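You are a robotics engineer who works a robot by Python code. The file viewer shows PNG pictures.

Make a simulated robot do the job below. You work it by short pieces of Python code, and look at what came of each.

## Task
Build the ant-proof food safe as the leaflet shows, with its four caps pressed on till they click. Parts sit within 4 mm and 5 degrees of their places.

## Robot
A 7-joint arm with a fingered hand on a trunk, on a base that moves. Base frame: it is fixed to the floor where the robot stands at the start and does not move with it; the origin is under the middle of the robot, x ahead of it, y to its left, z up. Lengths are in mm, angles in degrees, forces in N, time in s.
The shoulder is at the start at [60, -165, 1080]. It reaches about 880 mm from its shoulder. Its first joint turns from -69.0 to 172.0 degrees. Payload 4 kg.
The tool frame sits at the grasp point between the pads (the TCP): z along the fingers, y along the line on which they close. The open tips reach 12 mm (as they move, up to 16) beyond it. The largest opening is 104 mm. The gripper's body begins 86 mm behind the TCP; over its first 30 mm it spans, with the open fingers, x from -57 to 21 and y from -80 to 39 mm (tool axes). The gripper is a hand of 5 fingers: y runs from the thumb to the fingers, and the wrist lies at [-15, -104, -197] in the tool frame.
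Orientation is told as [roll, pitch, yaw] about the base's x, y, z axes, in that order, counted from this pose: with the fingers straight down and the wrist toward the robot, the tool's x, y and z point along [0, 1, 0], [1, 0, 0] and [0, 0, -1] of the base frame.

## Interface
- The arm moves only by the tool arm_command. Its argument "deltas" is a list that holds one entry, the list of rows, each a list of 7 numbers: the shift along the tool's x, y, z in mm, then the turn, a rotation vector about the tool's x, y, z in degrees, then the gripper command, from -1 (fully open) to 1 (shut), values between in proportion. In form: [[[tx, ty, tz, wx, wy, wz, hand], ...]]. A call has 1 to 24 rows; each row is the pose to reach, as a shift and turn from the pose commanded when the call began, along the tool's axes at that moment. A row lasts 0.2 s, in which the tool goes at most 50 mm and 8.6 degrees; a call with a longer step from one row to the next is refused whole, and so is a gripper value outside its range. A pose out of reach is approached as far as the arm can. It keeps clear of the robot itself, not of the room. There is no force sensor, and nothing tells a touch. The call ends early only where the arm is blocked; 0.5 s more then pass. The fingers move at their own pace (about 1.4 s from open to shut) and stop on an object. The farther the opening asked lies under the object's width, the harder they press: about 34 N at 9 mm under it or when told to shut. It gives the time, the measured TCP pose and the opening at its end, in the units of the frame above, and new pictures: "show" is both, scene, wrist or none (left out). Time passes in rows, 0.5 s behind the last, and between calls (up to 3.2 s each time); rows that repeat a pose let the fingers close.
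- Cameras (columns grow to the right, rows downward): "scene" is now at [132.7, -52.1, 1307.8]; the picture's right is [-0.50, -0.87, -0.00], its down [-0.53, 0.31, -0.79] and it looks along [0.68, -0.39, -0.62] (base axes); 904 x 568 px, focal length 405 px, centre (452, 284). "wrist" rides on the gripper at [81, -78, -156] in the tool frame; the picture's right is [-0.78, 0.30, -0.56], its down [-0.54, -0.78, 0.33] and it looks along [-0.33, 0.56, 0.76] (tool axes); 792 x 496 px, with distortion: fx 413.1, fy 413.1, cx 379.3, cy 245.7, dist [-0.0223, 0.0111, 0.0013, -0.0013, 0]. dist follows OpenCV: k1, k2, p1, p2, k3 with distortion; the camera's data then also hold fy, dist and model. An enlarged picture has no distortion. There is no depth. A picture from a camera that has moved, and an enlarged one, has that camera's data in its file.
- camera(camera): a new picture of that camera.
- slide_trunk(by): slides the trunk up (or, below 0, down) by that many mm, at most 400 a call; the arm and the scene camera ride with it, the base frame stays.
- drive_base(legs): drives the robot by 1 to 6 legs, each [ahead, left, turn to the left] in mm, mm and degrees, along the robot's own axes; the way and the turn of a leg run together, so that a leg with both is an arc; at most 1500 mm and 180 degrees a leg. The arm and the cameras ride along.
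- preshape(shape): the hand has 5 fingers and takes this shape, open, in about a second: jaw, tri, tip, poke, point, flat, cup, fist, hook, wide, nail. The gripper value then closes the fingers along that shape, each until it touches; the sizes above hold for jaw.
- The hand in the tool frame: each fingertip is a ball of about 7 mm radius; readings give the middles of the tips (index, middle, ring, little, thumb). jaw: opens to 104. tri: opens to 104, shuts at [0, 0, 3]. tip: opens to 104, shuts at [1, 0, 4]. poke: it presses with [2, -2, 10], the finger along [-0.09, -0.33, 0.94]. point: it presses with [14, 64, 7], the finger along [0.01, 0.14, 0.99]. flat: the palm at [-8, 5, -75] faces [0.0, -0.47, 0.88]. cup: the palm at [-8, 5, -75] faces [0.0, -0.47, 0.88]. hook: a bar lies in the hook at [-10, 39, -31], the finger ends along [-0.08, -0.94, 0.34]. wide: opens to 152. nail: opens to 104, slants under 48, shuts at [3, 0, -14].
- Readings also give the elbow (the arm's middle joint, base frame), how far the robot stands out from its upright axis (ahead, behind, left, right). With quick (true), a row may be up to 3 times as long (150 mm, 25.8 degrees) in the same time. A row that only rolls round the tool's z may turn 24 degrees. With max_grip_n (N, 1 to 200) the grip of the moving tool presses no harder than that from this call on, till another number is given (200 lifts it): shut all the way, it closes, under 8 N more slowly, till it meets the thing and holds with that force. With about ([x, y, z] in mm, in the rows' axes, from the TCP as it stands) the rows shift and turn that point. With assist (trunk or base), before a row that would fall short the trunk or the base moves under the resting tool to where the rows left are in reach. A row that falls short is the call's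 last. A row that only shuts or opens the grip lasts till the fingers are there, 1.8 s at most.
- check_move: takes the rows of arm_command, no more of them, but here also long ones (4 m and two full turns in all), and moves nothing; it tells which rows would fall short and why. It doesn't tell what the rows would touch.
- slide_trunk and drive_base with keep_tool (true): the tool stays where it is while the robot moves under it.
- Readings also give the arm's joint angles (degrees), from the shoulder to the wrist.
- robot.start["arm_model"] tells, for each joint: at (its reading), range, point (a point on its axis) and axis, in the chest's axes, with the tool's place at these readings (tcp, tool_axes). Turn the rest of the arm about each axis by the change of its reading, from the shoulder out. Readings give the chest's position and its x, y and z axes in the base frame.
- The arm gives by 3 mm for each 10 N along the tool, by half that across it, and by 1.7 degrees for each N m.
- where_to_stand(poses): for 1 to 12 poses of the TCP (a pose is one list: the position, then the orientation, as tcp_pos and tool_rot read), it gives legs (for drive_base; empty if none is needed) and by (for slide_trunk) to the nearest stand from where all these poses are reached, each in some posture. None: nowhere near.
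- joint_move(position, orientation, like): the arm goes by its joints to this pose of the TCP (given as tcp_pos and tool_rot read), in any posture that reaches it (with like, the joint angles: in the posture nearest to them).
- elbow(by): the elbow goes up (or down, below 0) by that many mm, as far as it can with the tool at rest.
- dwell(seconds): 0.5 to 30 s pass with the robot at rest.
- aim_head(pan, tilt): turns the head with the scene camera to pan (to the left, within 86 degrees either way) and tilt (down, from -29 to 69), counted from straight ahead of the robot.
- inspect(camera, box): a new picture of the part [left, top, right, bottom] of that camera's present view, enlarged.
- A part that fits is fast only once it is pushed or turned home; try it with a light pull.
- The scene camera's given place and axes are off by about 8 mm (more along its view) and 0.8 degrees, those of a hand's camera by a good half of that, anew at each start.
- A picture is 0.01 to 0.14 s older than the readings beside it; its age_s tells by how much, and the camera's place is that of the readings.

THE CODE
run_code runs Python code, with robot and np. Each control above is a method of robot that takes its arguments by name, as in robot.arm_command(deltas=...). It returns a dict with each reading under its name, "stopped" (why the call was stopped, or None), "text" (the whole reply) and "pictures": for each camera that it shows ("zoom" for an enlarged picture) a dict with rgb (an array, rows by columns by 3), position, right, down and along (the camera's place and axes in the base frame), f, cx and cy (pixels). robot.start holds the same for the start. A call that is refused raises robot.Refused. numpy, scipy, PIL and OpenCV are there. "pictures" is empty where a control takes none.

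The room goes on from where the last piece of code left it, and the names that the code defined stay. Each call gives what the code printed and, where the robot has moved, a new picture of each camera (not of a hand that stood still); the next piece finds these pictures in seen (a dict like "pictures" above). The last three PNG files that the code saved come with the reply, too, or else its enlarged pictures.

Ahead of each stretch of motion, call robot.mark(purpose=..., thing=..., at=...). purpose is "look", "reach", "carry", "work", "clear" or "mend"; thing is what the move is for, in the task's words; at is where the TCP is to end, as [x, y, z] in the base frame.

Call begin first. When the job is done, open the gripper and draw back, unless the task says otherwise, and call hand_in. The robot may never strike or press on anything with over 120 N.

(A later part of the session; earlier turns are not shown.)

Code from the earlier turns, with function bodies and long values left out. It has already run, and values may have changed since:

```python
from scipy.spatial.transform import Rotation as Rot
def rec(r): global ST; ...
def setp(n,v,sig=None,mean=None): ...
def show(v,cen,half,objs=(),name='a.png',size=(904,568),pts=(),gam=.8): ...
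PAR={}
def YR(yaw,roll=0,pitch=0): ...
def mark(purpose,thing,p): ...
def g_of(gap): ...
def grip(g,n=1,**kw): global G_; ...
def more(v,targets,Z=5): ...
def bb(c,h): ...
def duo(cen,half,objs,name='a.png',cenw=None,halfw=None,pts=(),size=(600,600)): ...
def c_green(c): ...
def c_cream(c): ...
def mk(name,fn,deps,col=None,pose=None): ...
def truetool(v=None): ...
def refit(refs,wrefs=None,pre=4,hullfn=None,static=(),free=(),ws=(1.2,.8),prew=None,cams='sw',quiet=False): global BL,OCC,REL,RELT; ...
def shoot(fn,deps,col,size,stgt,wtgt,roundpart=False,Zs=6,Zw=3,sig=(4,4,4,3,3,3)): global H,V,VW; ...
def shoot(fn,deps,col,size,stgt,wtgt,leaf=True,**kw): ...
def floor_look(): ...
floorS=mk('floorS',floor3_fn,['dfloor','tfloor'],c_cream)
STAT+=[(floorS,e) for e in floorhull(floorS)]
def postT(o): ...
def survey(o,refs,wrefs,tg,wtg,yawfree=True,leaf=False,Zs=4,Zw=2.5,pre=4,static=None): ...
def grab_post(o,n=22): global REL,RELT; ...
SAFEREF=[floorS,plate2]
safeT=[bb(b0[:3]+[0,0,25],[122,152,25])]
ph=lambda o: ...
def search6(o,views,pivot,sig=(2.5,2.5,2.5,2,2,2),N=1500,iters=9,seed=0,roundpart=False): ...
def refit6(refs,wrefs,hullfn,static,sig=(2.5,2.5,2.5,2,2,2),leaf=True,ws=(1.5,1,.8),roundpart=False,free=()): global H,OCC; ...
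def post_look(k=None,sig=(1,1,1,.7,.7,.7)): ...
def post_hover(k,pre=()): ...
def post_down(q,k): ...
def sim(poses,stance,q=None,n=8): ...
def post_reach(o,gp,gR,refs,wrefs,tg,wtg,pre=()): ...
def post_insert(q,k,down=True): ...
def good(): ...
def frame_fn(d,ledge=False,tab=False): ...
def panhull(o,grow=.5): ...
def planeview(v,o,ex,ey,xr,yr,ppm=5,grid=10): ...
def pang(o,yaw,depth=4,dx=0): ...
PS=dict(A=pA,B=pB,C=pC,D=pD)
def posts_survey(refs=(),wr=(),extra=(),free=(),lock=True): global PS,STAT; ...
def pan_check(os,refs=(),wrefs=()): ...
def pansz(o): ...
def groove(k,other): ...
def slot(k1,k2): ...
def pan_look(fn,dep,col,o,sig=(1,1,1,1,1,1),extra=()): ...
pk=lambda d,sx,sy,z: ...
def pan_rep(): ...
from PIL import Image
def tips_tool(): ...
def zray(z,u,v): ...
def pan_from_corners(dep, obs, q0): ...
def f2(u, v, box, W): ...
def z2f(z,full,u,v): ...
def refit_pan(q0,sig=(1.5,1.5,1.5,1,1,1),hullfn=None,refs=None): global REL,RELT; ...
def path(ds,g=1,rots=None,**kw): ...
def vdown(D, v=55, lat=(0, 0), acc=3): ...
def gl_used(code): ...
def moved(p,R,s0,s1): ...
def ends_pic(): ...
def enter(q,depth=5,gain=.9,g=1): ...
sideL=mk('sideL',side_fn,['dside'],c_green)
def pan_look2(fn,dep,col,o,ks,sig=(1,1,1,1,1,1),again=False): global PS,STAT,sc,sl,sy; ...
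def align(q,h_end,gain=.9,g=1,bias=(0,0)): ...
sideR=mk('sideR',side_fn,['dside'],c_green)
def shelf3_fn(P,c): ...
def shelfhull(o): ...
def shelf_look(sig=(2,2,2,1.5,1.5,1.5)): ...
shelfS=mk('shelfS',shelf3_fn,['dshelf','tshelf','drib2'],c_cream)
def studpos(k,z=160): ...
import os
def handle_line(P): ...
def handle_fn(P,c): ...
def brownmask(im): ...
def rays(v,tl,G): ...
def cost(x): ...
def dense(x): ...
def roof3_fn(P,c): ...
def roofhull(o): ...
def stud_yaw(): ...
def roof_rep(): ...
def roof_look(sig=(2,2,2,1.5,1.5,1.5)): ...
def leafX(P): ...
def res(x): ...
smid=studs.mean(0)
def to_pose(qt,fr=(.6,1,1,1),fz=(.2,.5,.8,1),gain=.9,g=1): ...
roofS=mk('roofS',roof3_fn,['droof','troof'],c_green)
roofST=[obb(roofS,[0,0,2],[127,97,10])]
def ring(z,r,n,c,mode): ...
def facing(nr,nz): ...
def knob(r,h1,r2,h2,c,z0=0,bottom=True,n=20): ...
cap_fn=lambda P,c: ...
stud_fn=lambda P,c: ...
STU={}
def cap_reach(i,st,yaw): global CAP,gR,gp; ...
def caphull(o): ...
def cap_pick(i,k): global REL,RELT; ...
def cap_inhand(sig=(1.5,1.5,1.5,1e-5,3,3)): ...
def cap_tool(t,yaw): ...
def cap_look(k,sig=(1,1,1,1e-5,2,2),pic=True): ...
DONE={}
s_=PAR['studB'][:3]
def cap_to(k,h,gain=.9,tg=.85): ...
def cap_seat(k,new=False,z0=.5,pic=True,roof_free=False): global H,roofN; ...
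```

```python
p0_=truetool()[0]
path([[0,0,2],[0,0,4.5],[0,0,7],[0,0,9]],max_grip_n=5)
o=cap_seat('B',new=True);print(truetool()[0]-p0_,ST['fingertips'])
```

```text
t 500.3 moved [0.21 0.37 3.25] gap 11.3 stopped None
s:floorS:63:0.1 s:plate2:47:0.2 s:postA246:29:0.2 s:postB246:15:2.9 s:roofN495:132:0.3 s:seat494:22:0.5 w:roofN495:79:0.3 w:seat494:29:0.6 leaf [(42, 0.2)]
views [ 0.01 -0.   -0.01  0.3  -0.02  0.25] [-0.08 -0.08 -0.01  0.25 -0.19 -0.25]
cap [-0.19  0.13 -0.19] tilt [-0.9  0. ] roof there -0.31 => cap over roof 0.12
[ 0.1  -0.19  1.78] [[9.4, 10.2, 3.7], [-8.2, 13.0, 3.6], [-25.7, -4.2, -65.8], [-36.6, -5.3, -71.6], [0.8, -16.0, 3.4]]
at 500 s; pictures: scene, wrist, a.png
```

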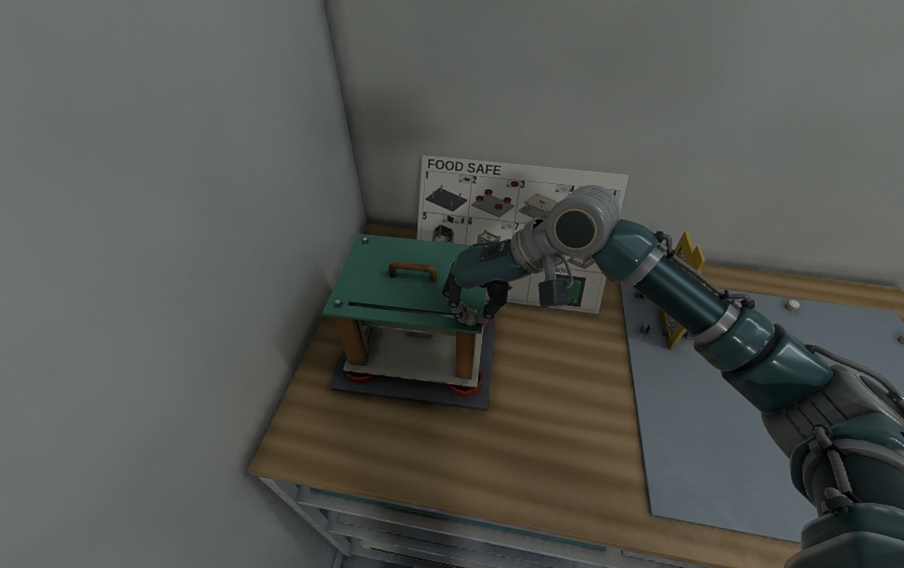

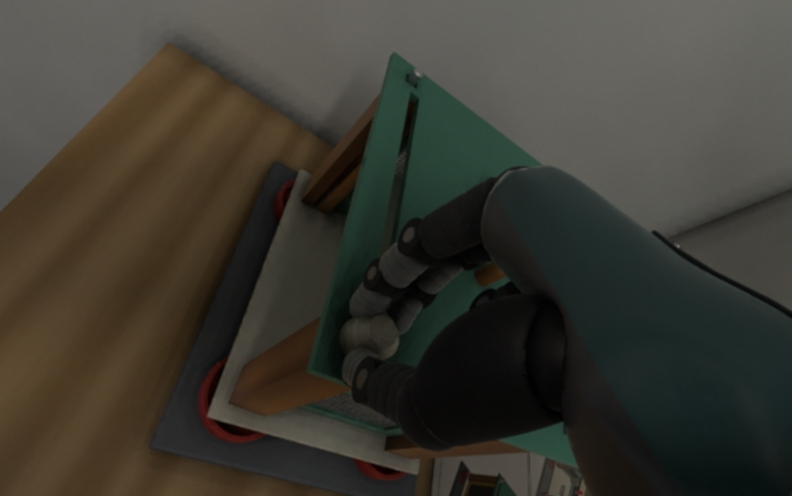

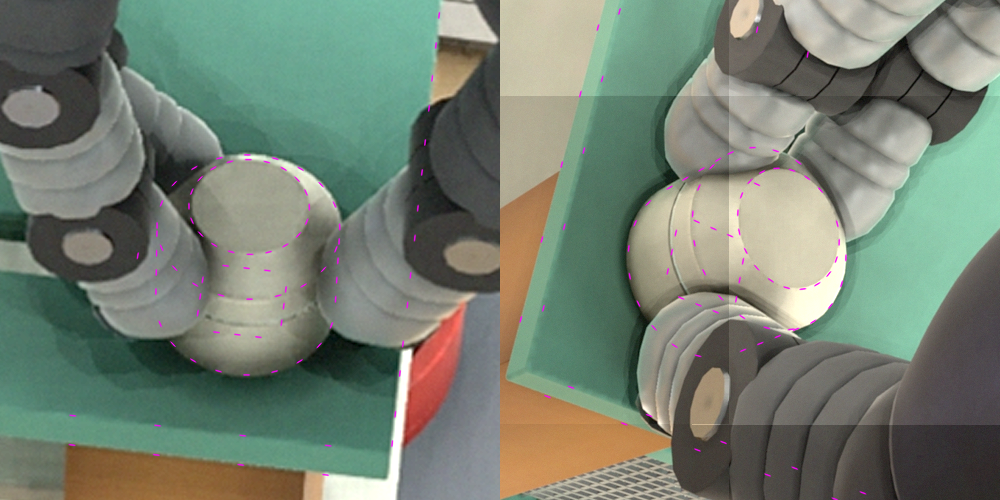

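```python
p0_=truetool()[0]
path([[0,0,2],[0,0,4]])
o=cap_seat('B',new=True);print(truetool()[0]-p0_,ST['fingertips'])
show(V,PS['B'].RT()[1]+[0,0,90],110,[PS['B'],roofN,o,floorS],name='b.png',size=(600,700))
```

```text
t 501.8 moved [-1.09  0.59  3.59] gap 10.4 stopped None
s:floorS:78:0.2 s:plate2:48:0.2 s:postA246:29:0.3 s:postB246:15:1.9 s:roofN499:134:0.3 s:seat498:23:0.6 w:roofN499:84:0.3 w:seat498:41:0.7 leaf [(39, 0.2)]
views [-0.   -0.   -0.01  0.32 -0.11  0.2 ] [-0.   -0.02 -0.04  1.35 -0.31 -1.43]
cap [-0.45 -0.07  5.29] tilt [ 0.2 -2.3] roof there -0.57 => cap over roof 5.86
[-0.6   0.44  5.27] [[9.4, 10.2, 3.7], [-9.2, 11.9, 3.8], [-24.6, -4.7, -62.5], [-35.5, -7.5, -68.1], [0.7, -17.2, 2.8]]
at 502 s; pictures: scene, wrist, a.png, b.png
```

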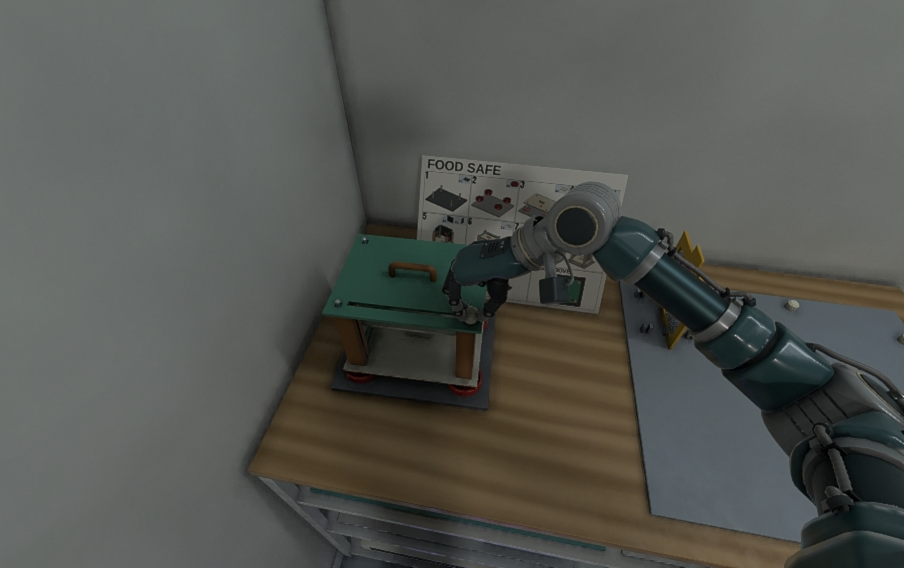

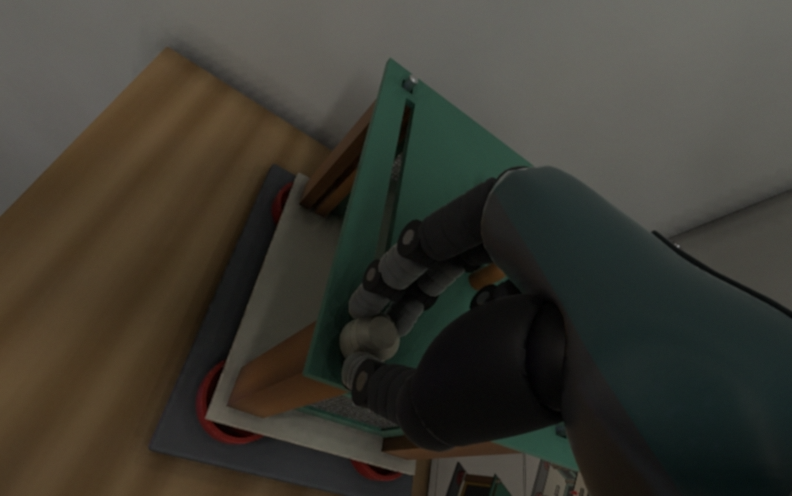

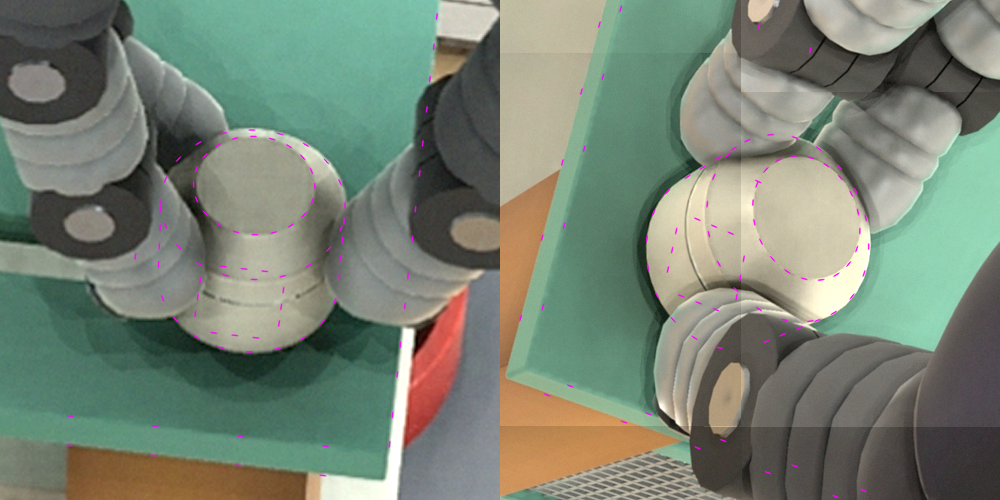

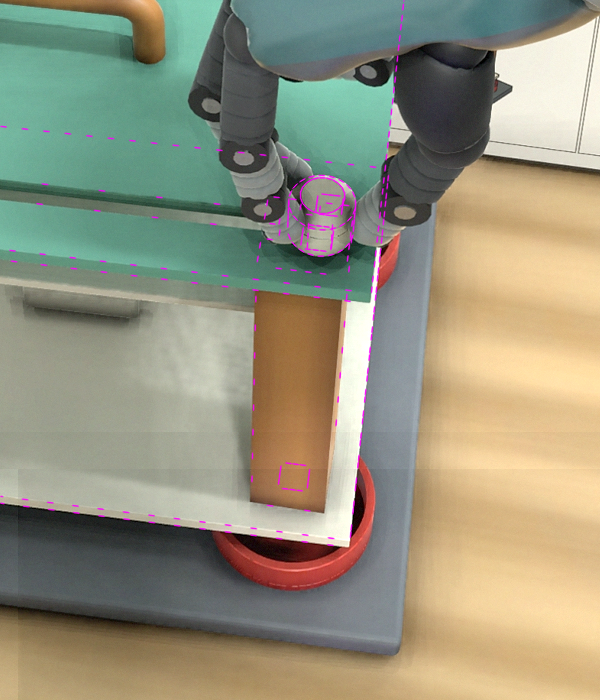

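```python
mark('mend','cap',s_+[0,0,18])
path([[0,0,3],[0,0,6.5],[0,0,9],[0,0,9],[.1,0,6.5],[.2,0,3],[.3,0,0],[.3,0,-2.5]])
o=cap_seat('B',new=True,z0=3,pic=False)
if PAR[o.name][2]-s_[2]<6:
    grip(g_of(32))
    o=cap_seat('B',new=True,z0=1.5)
```

```text
t 503.7 moved [-0.03 -1.02 -1.87] gap 10.9 stopped None
s:floorS:77:0.2 s:plate2:48:0.2 s:postA246:29:0.3 s:postB246:15:2.1 s:roofN503:134:0.4 s:seat502:23:0.8 w:roofN503:87:0.3 w:seat502:38:0.7 leaf [(41, 0.2), (1, 0.6)]
views [-0.   -0.   -0.    0.38 -0.1   0.19] [ 0.07 -0.11 -0.07  1.06 -0.93 -0.2 ]
cap [-0.43 -0.17  2.94] tilt [-0.7 -2.3] roof there -0.64 => cap over roof 3.58
gap 31.1 tips [[9.1, 23.5, 3.0], [-9.1, 22.9, 5.1], [-25.0, -7.2, -56.1], [-35.2, -8.5, -61.9], [-0.3, -24.2, 3.3]] tcp [ 747.98  268.53 1084.27] None
s:floorS:80:0.1 s:plate2:47:0.2 s:postA246:29:0.3 s:postB246:15:1.4 s:roofN507:138:0.4 s:seat506:38:0.8 w:roofN507:80:0.4 w:seat506:47:0.9 leaf [(41, 0.2), (1, 0.6)]
views [ 0.   -0.   -0.01  0.37 -0.09  0.22] [ 0.07 -0.12 -0.08  0.76 -0.8   0.02]
cap [-0.4  -0.19  1.57] tilt [-0.8  0.9] roof there -0.51 => cap over roof 2.08
at 505 s; pictures: scene, wrist, a.png
```

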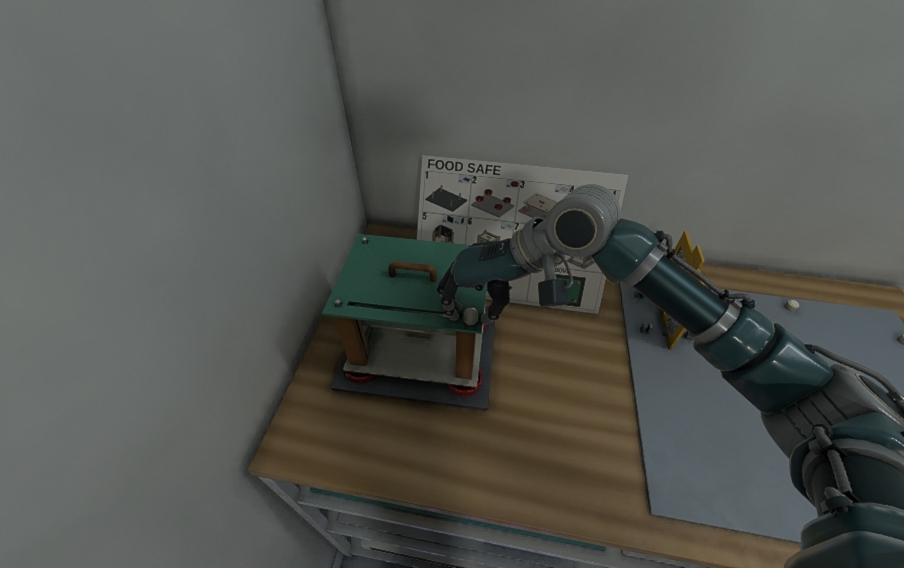

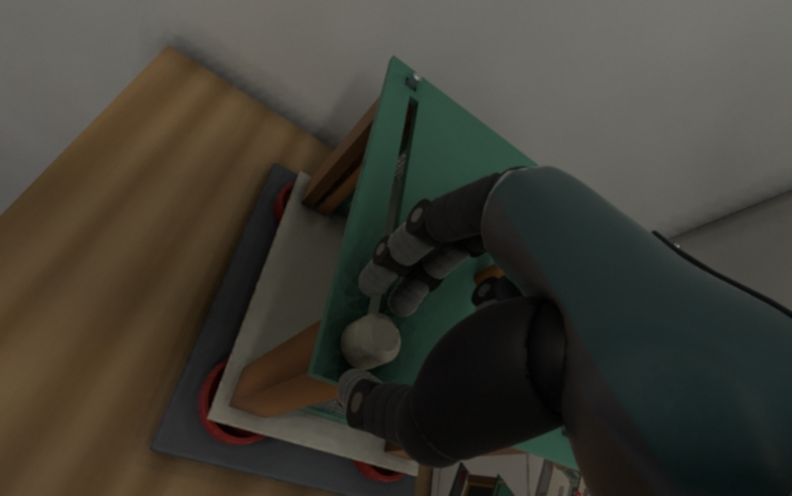

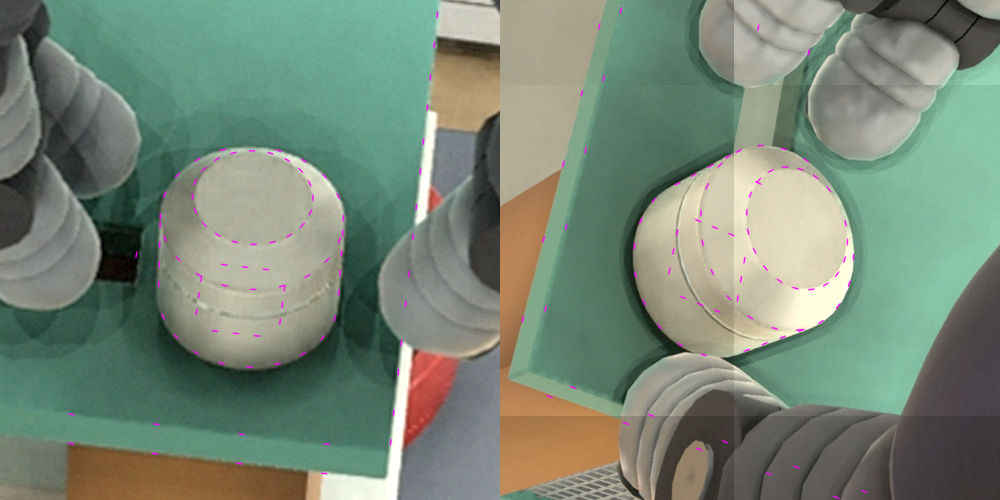

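```python
pt_=truetool()[0];c=PAR[o.name][:3];print(pt_-c)
mark('work','cap',s_+[0,0,13])
dz=13.6-(pt_[2]-c[2])
path([[0,0,dz*.5],[0,0,dz]],g=g_of(32))
grip(1,max_grip_n=20)
path([[0,0,-2],[0,0,-4.5],[0,0,-7],[0,0,-8.5],[0,0,-8.5]])
o=cap_seat('B',new=True,z0=0);print(truetool()[0]-s_,ST['fingertips'])
```

```text
[-1.5   0.25 16.26]
t 506.1 moved [ 0.65  2.29 -2.21] gap 31.3 stopped None
gap 14.4 tips [[7.8, 11.5, 4.3], [-8.5, 15.1, 4.4], [-25.2, -6.7, -61.0], [-36.2, -8.5, -67.7], [-0.2, -15.0, 2.3]] tcp [ 748.7   270.58 1081.62] None
t 508.9 moved [-0.27  0.22 -2.95] gap 13.7 stopped None
s:floorS:77:0.1 s:plate2:48:0.2 s:postA246:29:0.3 s:postB246:15:2.2 s:roofN511:132:0.3 s:seat510:25:0.7 w:roofN511:83:0.3 w:seat510:32:0.7 leaf [(44, 0.2)]
views [ 0.   -0.02 -0.    0.67 -0.14  0.27] [-0.04 -0.15 -0.02  0.09 -0.7  -0.79]
cap [0.51 1.13 0.77] tilt [-2.1  0.8] roof there -0.12 => cap over roof 0.9
[-2.24  1.31 12.25] [[9.2, 10.1, 4.0], [-10.4, 15.4, 3.0], [-24.9, -4.7, -65.1], [-36.1, -5.8, -70.0], [-0.1, -13.6, 2.2]]
at 509 s; pictures: scene, wrist, a.png
```

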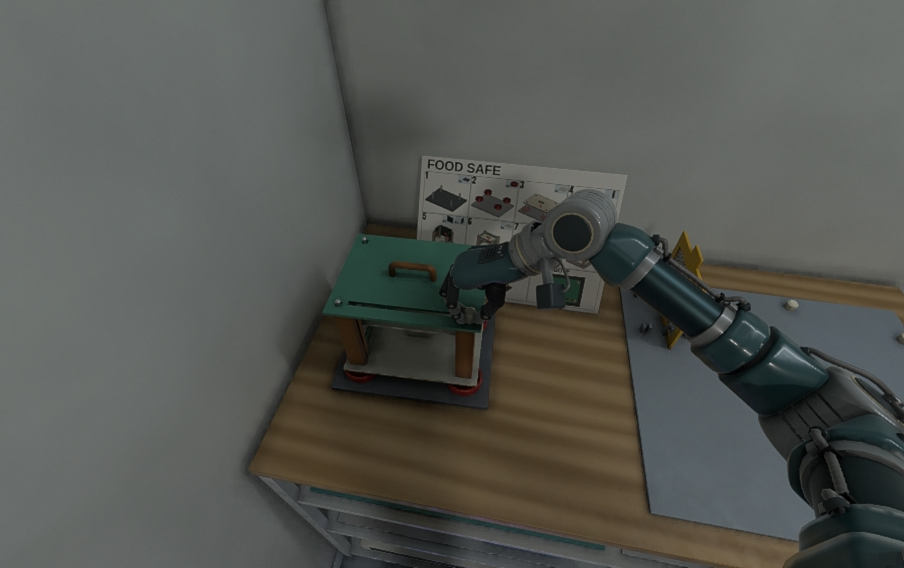

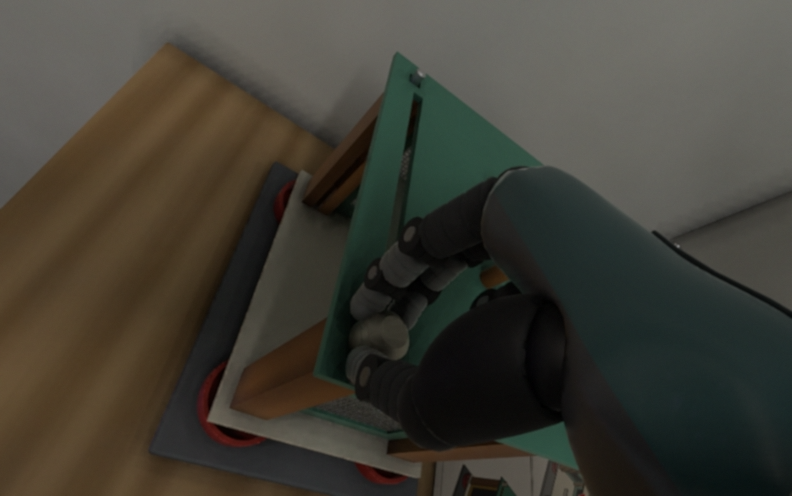

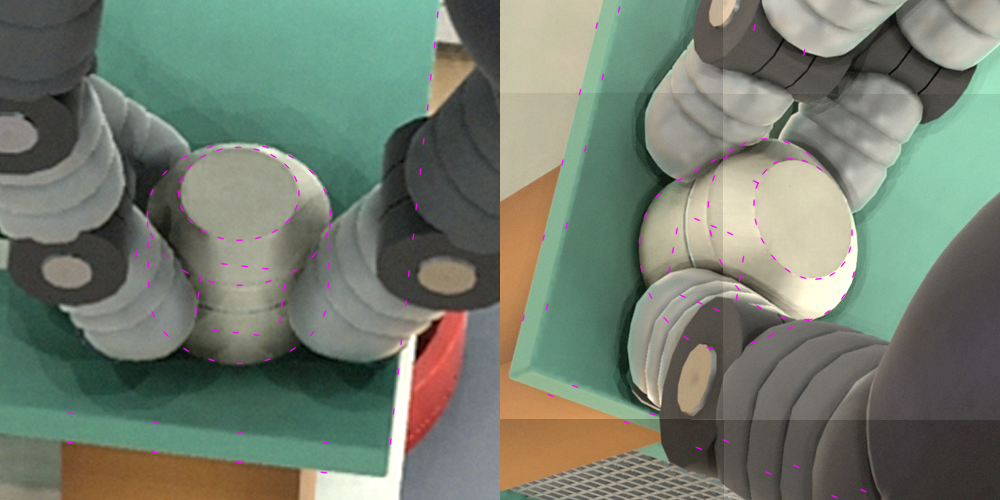

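```python
go_=g_of(32)
path([[0,0,2.5],[0,0,5],[0,0,6],[0,0,7],[0,0,7]],g=[1,1,go_,go_,go_]);G_=go_
o=cap_seat('B',new=True,z0=1);print(truetool()[0]-s_,ST['fingertips'])
```

```text
t 510.4 moved [ 1.57 -1.79  0.03] gap 32.7 stopped None
s:floorS:77:0.1 s:plate2:46:0.2 s:postA246:29:0.3 s:postB246:15:2.1 s:roofN515:135:0.3 s:seat514:37:0.8 w:roofN515:82:0.4 w:seat514:44:0.8 leaf [(44, 0.2), (1, 0.7)]
views [ 0.   -0.02 -0.01  0.58 -0.06  0.06] [ 0.08 -0.05  0.07  0.41 -1.54 -0.33]
cap [-0.11  0.45  0.77] tilt [-0.9  0.9] roof there -0.5 => cap over roof 1.26
[-0.56  0.91 12.7 ] [[8.9, 23.0, 4.1], [-9.0, 24.3, 3.6], [-24.5, -7.3, -61.1], [-36.2, -7.8, -66.1], [-0.5, -25.3, 3.2]]
at 510 s; pictures: scene, wrist, a.png
```

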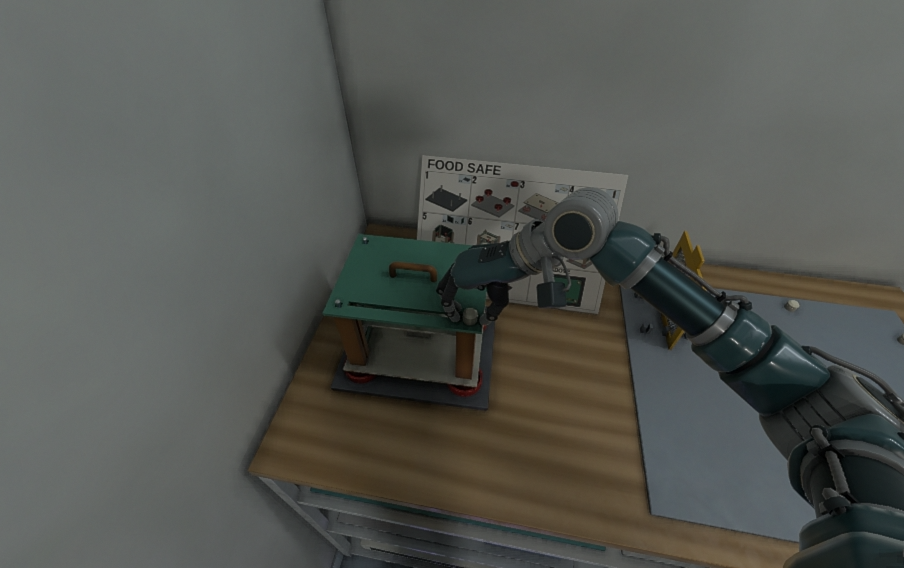

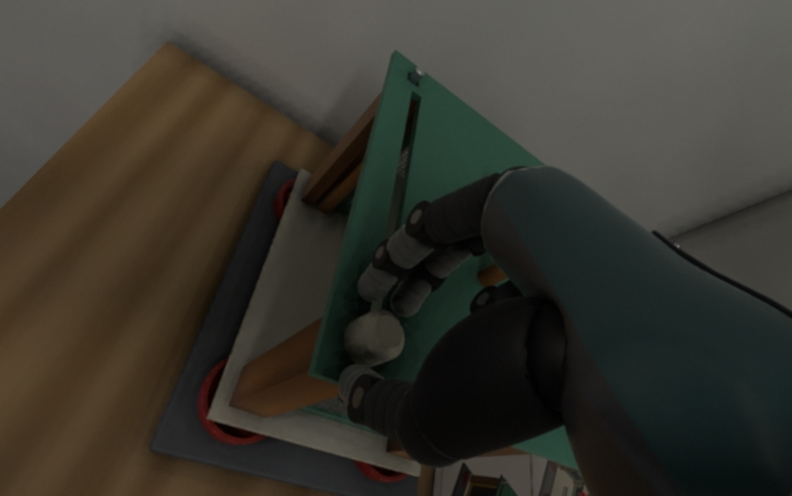

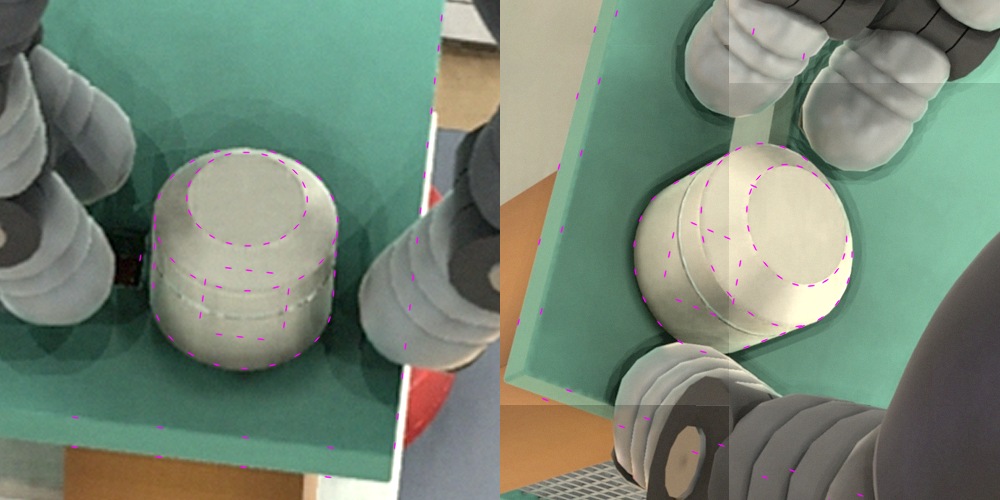

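```python
print(Rot.from_matrix(truetool()[1]@YR(85).T).as_rotvec(degrees=True))
def top_press(k,over=9.0,yaw=85,look=True):
    s_=PAR['stud'+k][:3];pt_,Rt_=truetool();Rg=YR(yaw)
    dR=Rot.from_matrix(Rg@Rt_.T).as_rotvec(degrees=True)
    tgt=s_-Rg@[0,1.5,0]+[0,0,36.5];d=tgt-pt_
    mark('work','cap',s_+[0,0,28])
    go_=G_
    path([[0,0,d[2]*.3],[d[0]*.3,d[1]*.3,d[2]*.7],[d[0]*.8,d[1]*.8,d[2]],d,d,d],g=[go_,go_,1,1,1,1],rots=[dR*0,dR*.3,dR*.8,dR,dR,dR],max_grip_n=20)
    shoot(None,None,None,None,safeT+roofST+[bb(s_+[0,0,15],[20,20,22])],[bb(s_+[0,0,15],[28,28,22])],Zs=6,Zw=5);more(VW,roofST,2.2)
    refit(SAFEREF+[PS['A'],roofS],[roofS],static=STAT,pre=2.5)
    pt_,Rt_=truetool();tips=np.array(ST['fingertips'])[[0,1,4]];print('tool - stud',pt_-s_,tips)
    duo(s_+[0,0,20],30,[roofS],cenw=s_+[0,0,20],halfw=30,size=(500,500),pts=[pt_+Rt_@t for t in tips])
    return pt_,Rt_,tips
pt_,Rt_,tips=top_press('B')
```

```text
[4.56 1.35 0.07]
t 512.1 moved [-0.84 -2.49 25.1 ] gap 4.3 stopped None
s:floorS:60:0.4 s:plate2:51:0.2 s:postA246:29:0.4 s:roofS:132:0.7 w:roofS:83:0.4 leaf [(38, 0.3), (2, 0.6)]
views [-0.09  0.04 -0.   -0.26 -1.58 -0.05] [-0.01 -0.21 -0.11  1.98 -1.65 -0.43]
tool - stud [-0.45 -1.47 38.41] [[  9.2   8.5   3.7]
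 [ -8.5   5.2   4.1]
 [  0.1 -12.1   3.1]]
at 512 s; pictures: scene, wrist, a.png
```

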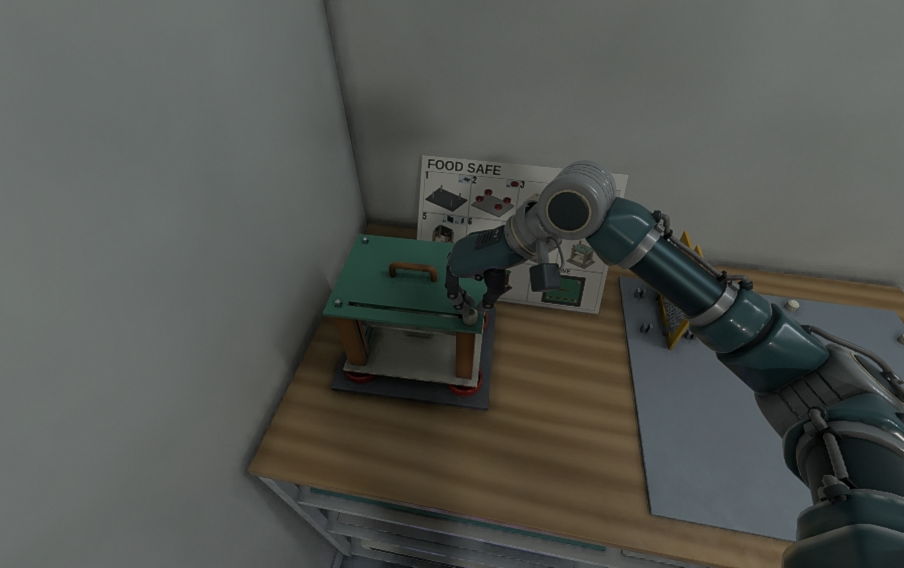

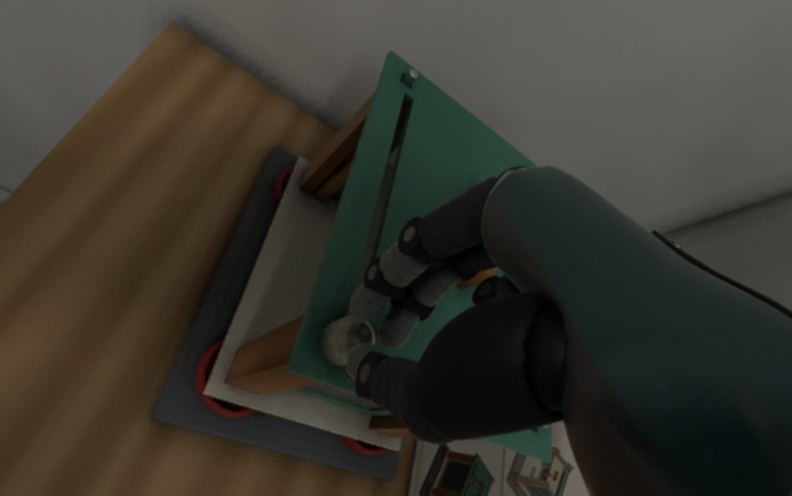

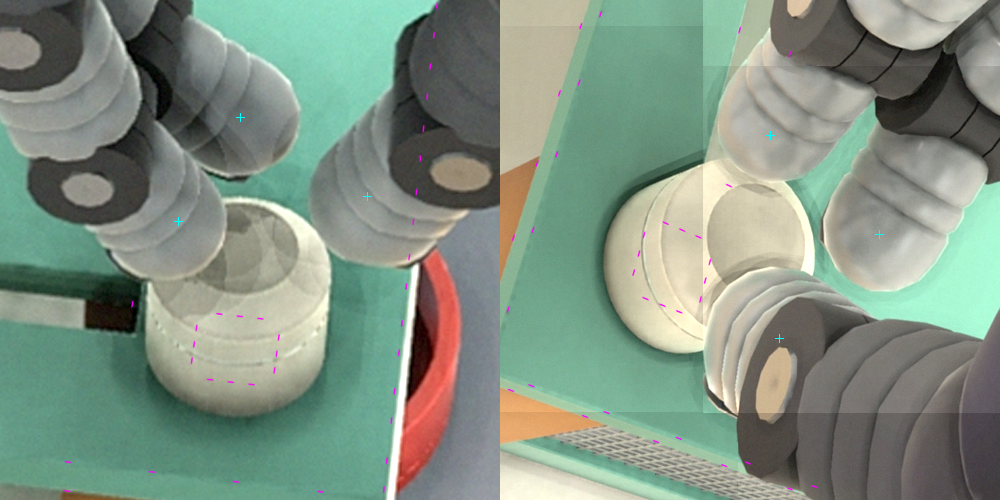

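```python
o=cap_seat('B',new=True,z0=2,pic=False);print(PAR[roofN.name],PAR['roofS'])
show(V,smid+[-40,0,-60],170,[PS['A'],PS['B'],roofN,o,floorS,shelfS,sideL,sideR],name='a.png',size=(1100,800))
r=robot.inspect(camera='scene',box=[325,285,405,375]);Image.fromarray(r['pictures']['zoom']['rgb']).save('z1.png')
print(ST['fingertips'],ST['time'])
```

```text
s:floorS:80:0.1 s:plate2:51:0.2 s:postA246:29:0.3 s:postB246:15:2.2 s:roofN521:132:0.4 s:seat520:33:0.8 w:roofN521:78:0.5 w:seat520:38:0.8 leaf [(38, 0.2), (2, 0.4)]
views [-0.   -0.02 -0.01  0.61 -0.15  0.18] [ 0.09 -0.05 -0.12  0.65 -0.48 -0.24]
cap [ 0.38  0.76 -0.06] tilt [-0.1  1. ] roof there -0.19 => cap over roof 0.14
[ 820.87  377.05 1066.75  -88.02   -0.16    0.06] [ 821.17  377.78 1066.96  -87.98   -0.19    0.04]
[[9.2, 8.5, 3.7], [-8.5, 5.2, 4.1], [-24.9, -6.9, -56.1], [-36.6, -7.2, -61.9], [0.1, -12.1, 3.1]] 512.1
at 512 s; pictures: a.png, z1.png
```

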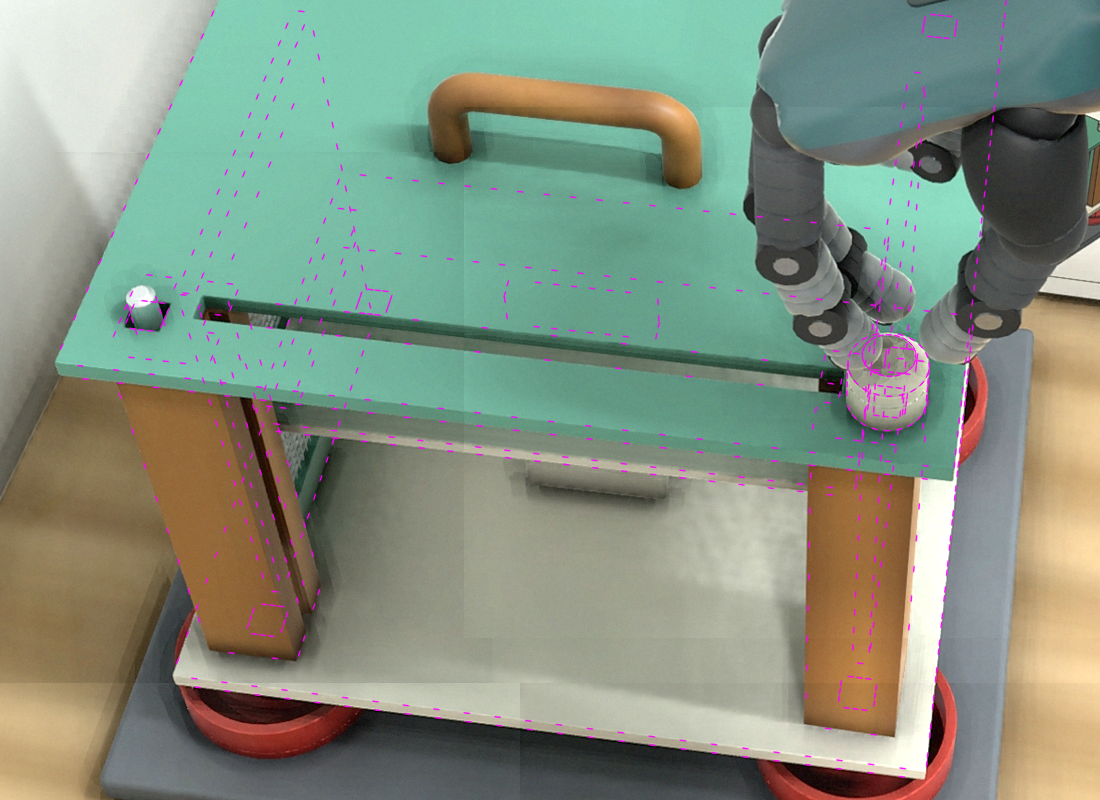

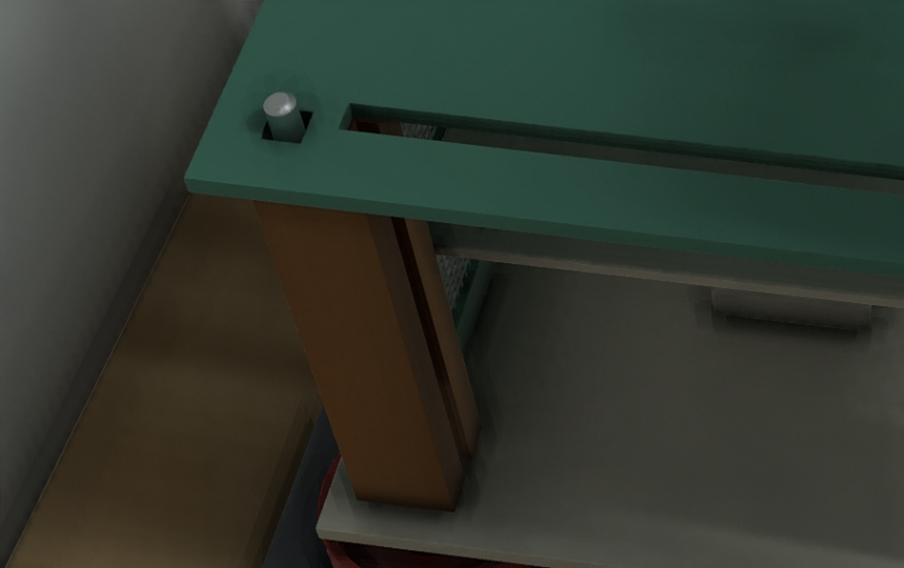

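```python
path([[.3,.6,-3],[.5,1.2,-6],[.5,1.2,-9],[.5,1.2,-12],[.5,1.2,-15],[.5,1.2,-17.5],[.5,1.2,-17.5]],g=1)
o=cap_seat('B',new=True,z0=0);print(truetool()[0]-s_,ST['fingertips'])
```

```text
t 514.0 moved [-0.88  2.46 -7.93] gap 0.1 stopped None
s:floorS:74:0.2 s:plate2:52:0.2 s:postA246:28:0.2 s:postB246:15:0.5 s:roofN525:129:0.4 s:seat524:15:1.4 w:roofN525:87:0.6 w:seat524:28:0.6 leaf [(36, 0.2), (2, 0.4)]
views [ 0.   -0.01 -0.01  0.46 -0.04  0.14] [ 0.05 -0.08 -0.05  0.44 -0.56  0.38]
cap [ 1.72 -0.1  -3.33] tilt [0.2 0.4] roof there 0.58 => cap over roof -3.91
[-1.53  0.43 28.87] [[5.3, 3.2, 4.5], [-9.3, -0.6, 2.6], [-24.8, -4.9, -64.8], [-37.0, -4.9, -69.7], [-1.1, -2.6, 1.7]]
at 514 s; pictures: scene, wrist, a.png
```

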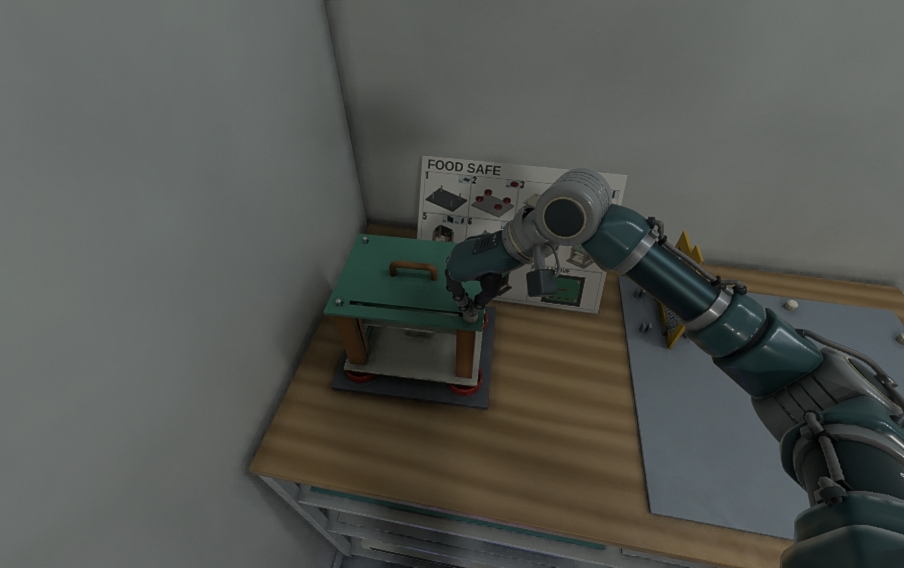

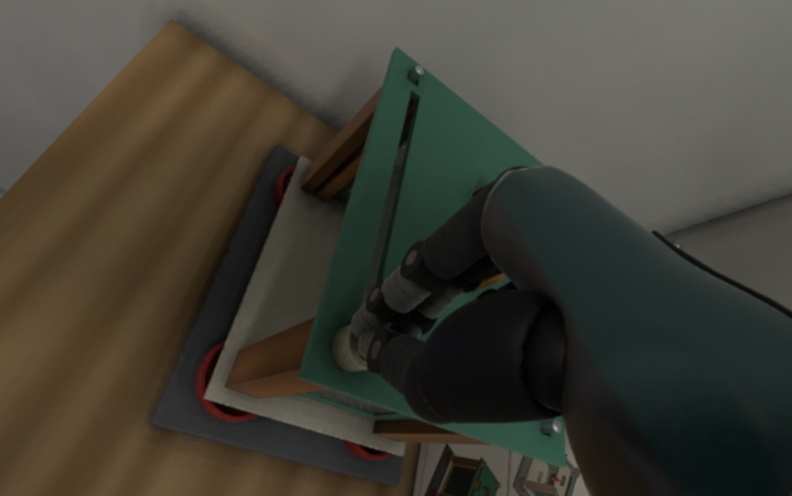

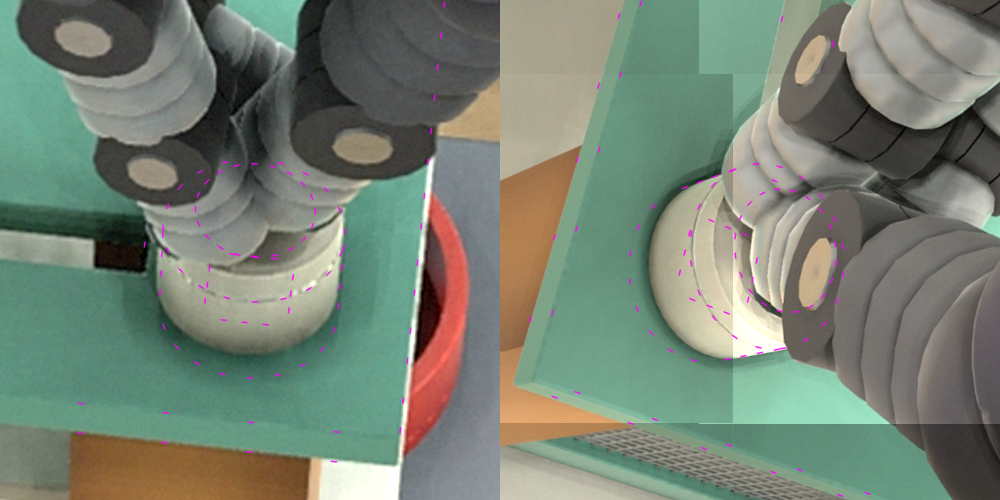

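```python
go_=g_of(33)
path([[0,0,5],[0,0,10],[0,0,12],[0,0,12],[0,0,12]],g=[1,1,go_,go_,go_]);G_=go_
o=cap_seat('B',new=True,z0=0);print(truetool()[0]-s_,ST['fingertips'],PAR[roofN.name])
```

```text
t 515.5 moved [ 3.97 -1.72  3.38] gap 33.7 stopped None
s:floorS:79:0.1 s:plate2:50:0.2 s:postA246:29:0.3 s:postB246:15:1.1 s:roofN529:140:0.3 s:seat528:45:0.8 w:roofN529:79:0.4 w:seat528:49:0.9 leaf [(36, 0.2)]
views [ 0.   -0.02 -0.01  0.59 -0.12  0.09] [ 0.06 -0.23 -0.06 -0.47 -1.01 -0.38]
cap [0.43 0.46 0.34] tilt [-0.2  0.8] roof there -0.12 => cap over roof 0.46
[ 0.84 -1.59 32.22] [[8.3, 22.6, 2.9], [-10.0, 22.9, 4.3], [-25.1, -6.5, -56.2], [-36.2, -8.1, -62.4], [0.1, -25.6, 2.6]] [ 820.7   376.93 1066.83  -87.99   -0.19    0.08]
at 515 s; pictures: scene, wrist, a.png
```

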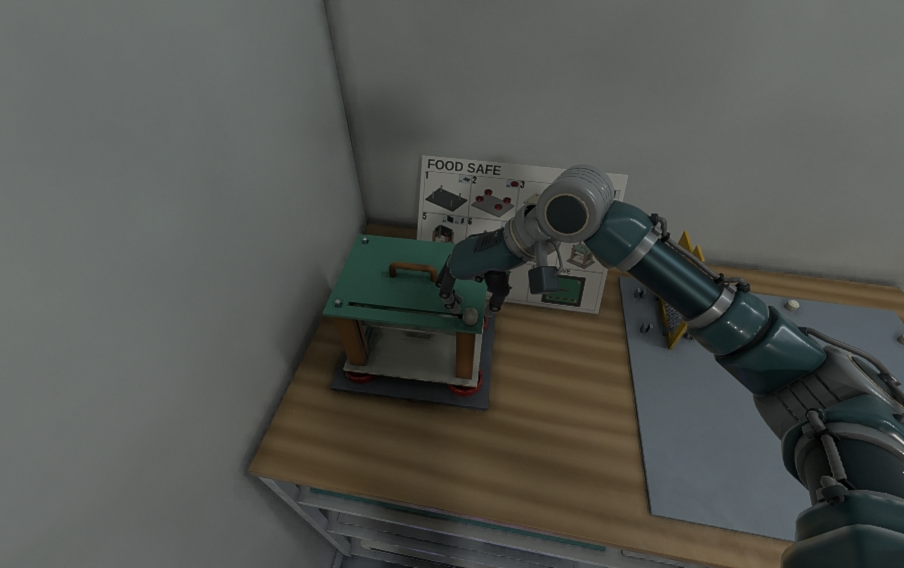

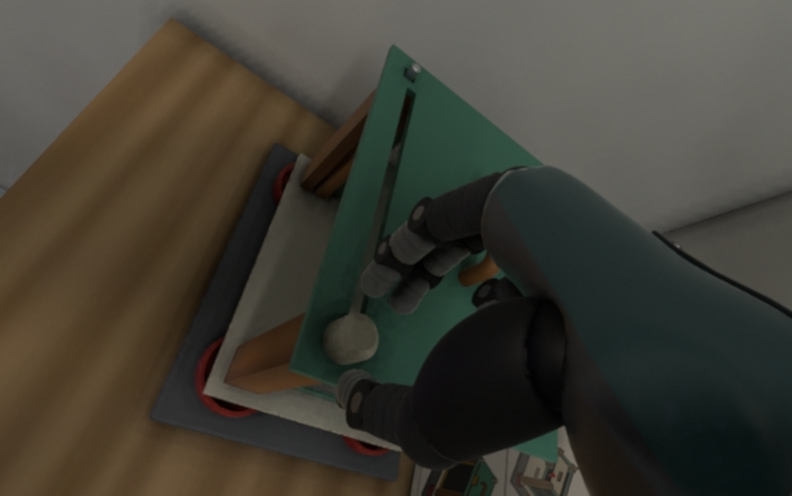

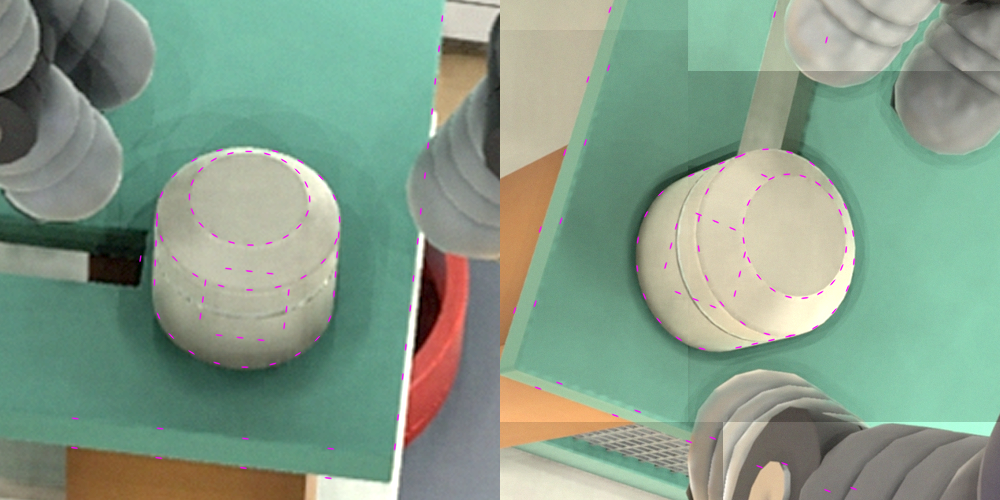

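```python
def light_pull(k,c,up=3.5,N=2):
    s_=PAR['stud'+k][:3];pt_,Rt_=truetool();d=np.r_[c[:2],s_[2]+15.0]-Rt_[:,1]*.5-pt_;go_=G_
    mark('work','cap',s_+[0,0,18])
    path([[d[0]*.7,d[1]*.7,d[2]*.25],[d[0],d[1],d[2]*.6],[d[0],d[1],d[2]*.9],d],g=go_)
    grip(1,max_grip_n=N)
    o1=cap_seat(k,new=True,z0=.5,pic=False);p1=truetool()[0];v1=(V,VW)
    path([[0,0,up/2],[0,0,up]],g=1)
    o2=cap_seat(k,new=True,z0=1.5,pic=False);print('tool',p1-s_,'->',truetool()[0]-s_,ST['fingertips'])
    ims=[]
    for vv in (v1[0],V,v1[1],VW):
        show(vv,s_+[0,0,10],26,[],name='t.png',size=(400,400),pts=[s_+[0,0,19]]);ims.append(np.array(Image.open('t.png')))
    Image.fromarray(np.hstack(ims)).save('a.png');os.remove('t.png')
    return o2
o=light_pull('B',PAR[o.name][:3])
```

```text
t 516.6 moved [ -3.74   2.4  -17.53] gap 34.3 stopped None
gap 16.4 tips [[8.8, 13.3, 5.4], [-9.2, 16.9, 3.8], [-24.5, -7.1, -54.2], [-36.8, -8.5, -62.0], [-0.1, -18.2, 2.8]] tcp [ 748.73  269.84 1082.08] None
s:floorS:78:0.1 s:plate2:48:0.2 s:postA246:29:0.2 s:postB246:15:1.4 s:roofN533:130:0.3 s:seat532:28:0.6 w:roofN533:83:0.4 w:seat532:40:0.8 leaf [(41, 0.2), (2, 0.4)]
views [ 0.   -0.02 -0.01  0.65 -0.13  0.15] [-0.01  0.01 -0.02 -0.12 -0.02  0.63]
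cap [0.46 0.39 0.28] tilt [-0.5  1.1] roof there -0.38 => cap over roof 0.66
t 518.8 moved [ 0.3  -0.79  1.28] gap 15.6 stopped None
s:floorS:78:0.1 s:plate2:49:0.1 s:postA246:29:0.3 s:postB246:15:1.0 s:roofN537:129:0.3 s:seat536:25:0.7 w:roofN537:86:0.4 w:seat536:34:0.8 leaf [(37, 0.2), (2, 0.3)]
views [ 0.01 -0.02 -0.    0.58  0.02  0.07] [ 0.04 -0.05 -0.02  0.86 -1.66 -0.01]
cap [1.12 0.24 2.39] tilt [-1.3  1.3] roof there 1.48 => cap over roof 0.91
tool [-0.89  0.76 14.52] -> [-1.01  1.28 17.3 ] [[9.3, 11.7, 4.1], [-8.9, 15.9, 4.0], [-25.4, -6.7, -58.0], [-35.8, -7.7, -65.0], [-0.2, -16.9, 3.3]]
at 519 s; pictures: scene, wrist, a.png
```

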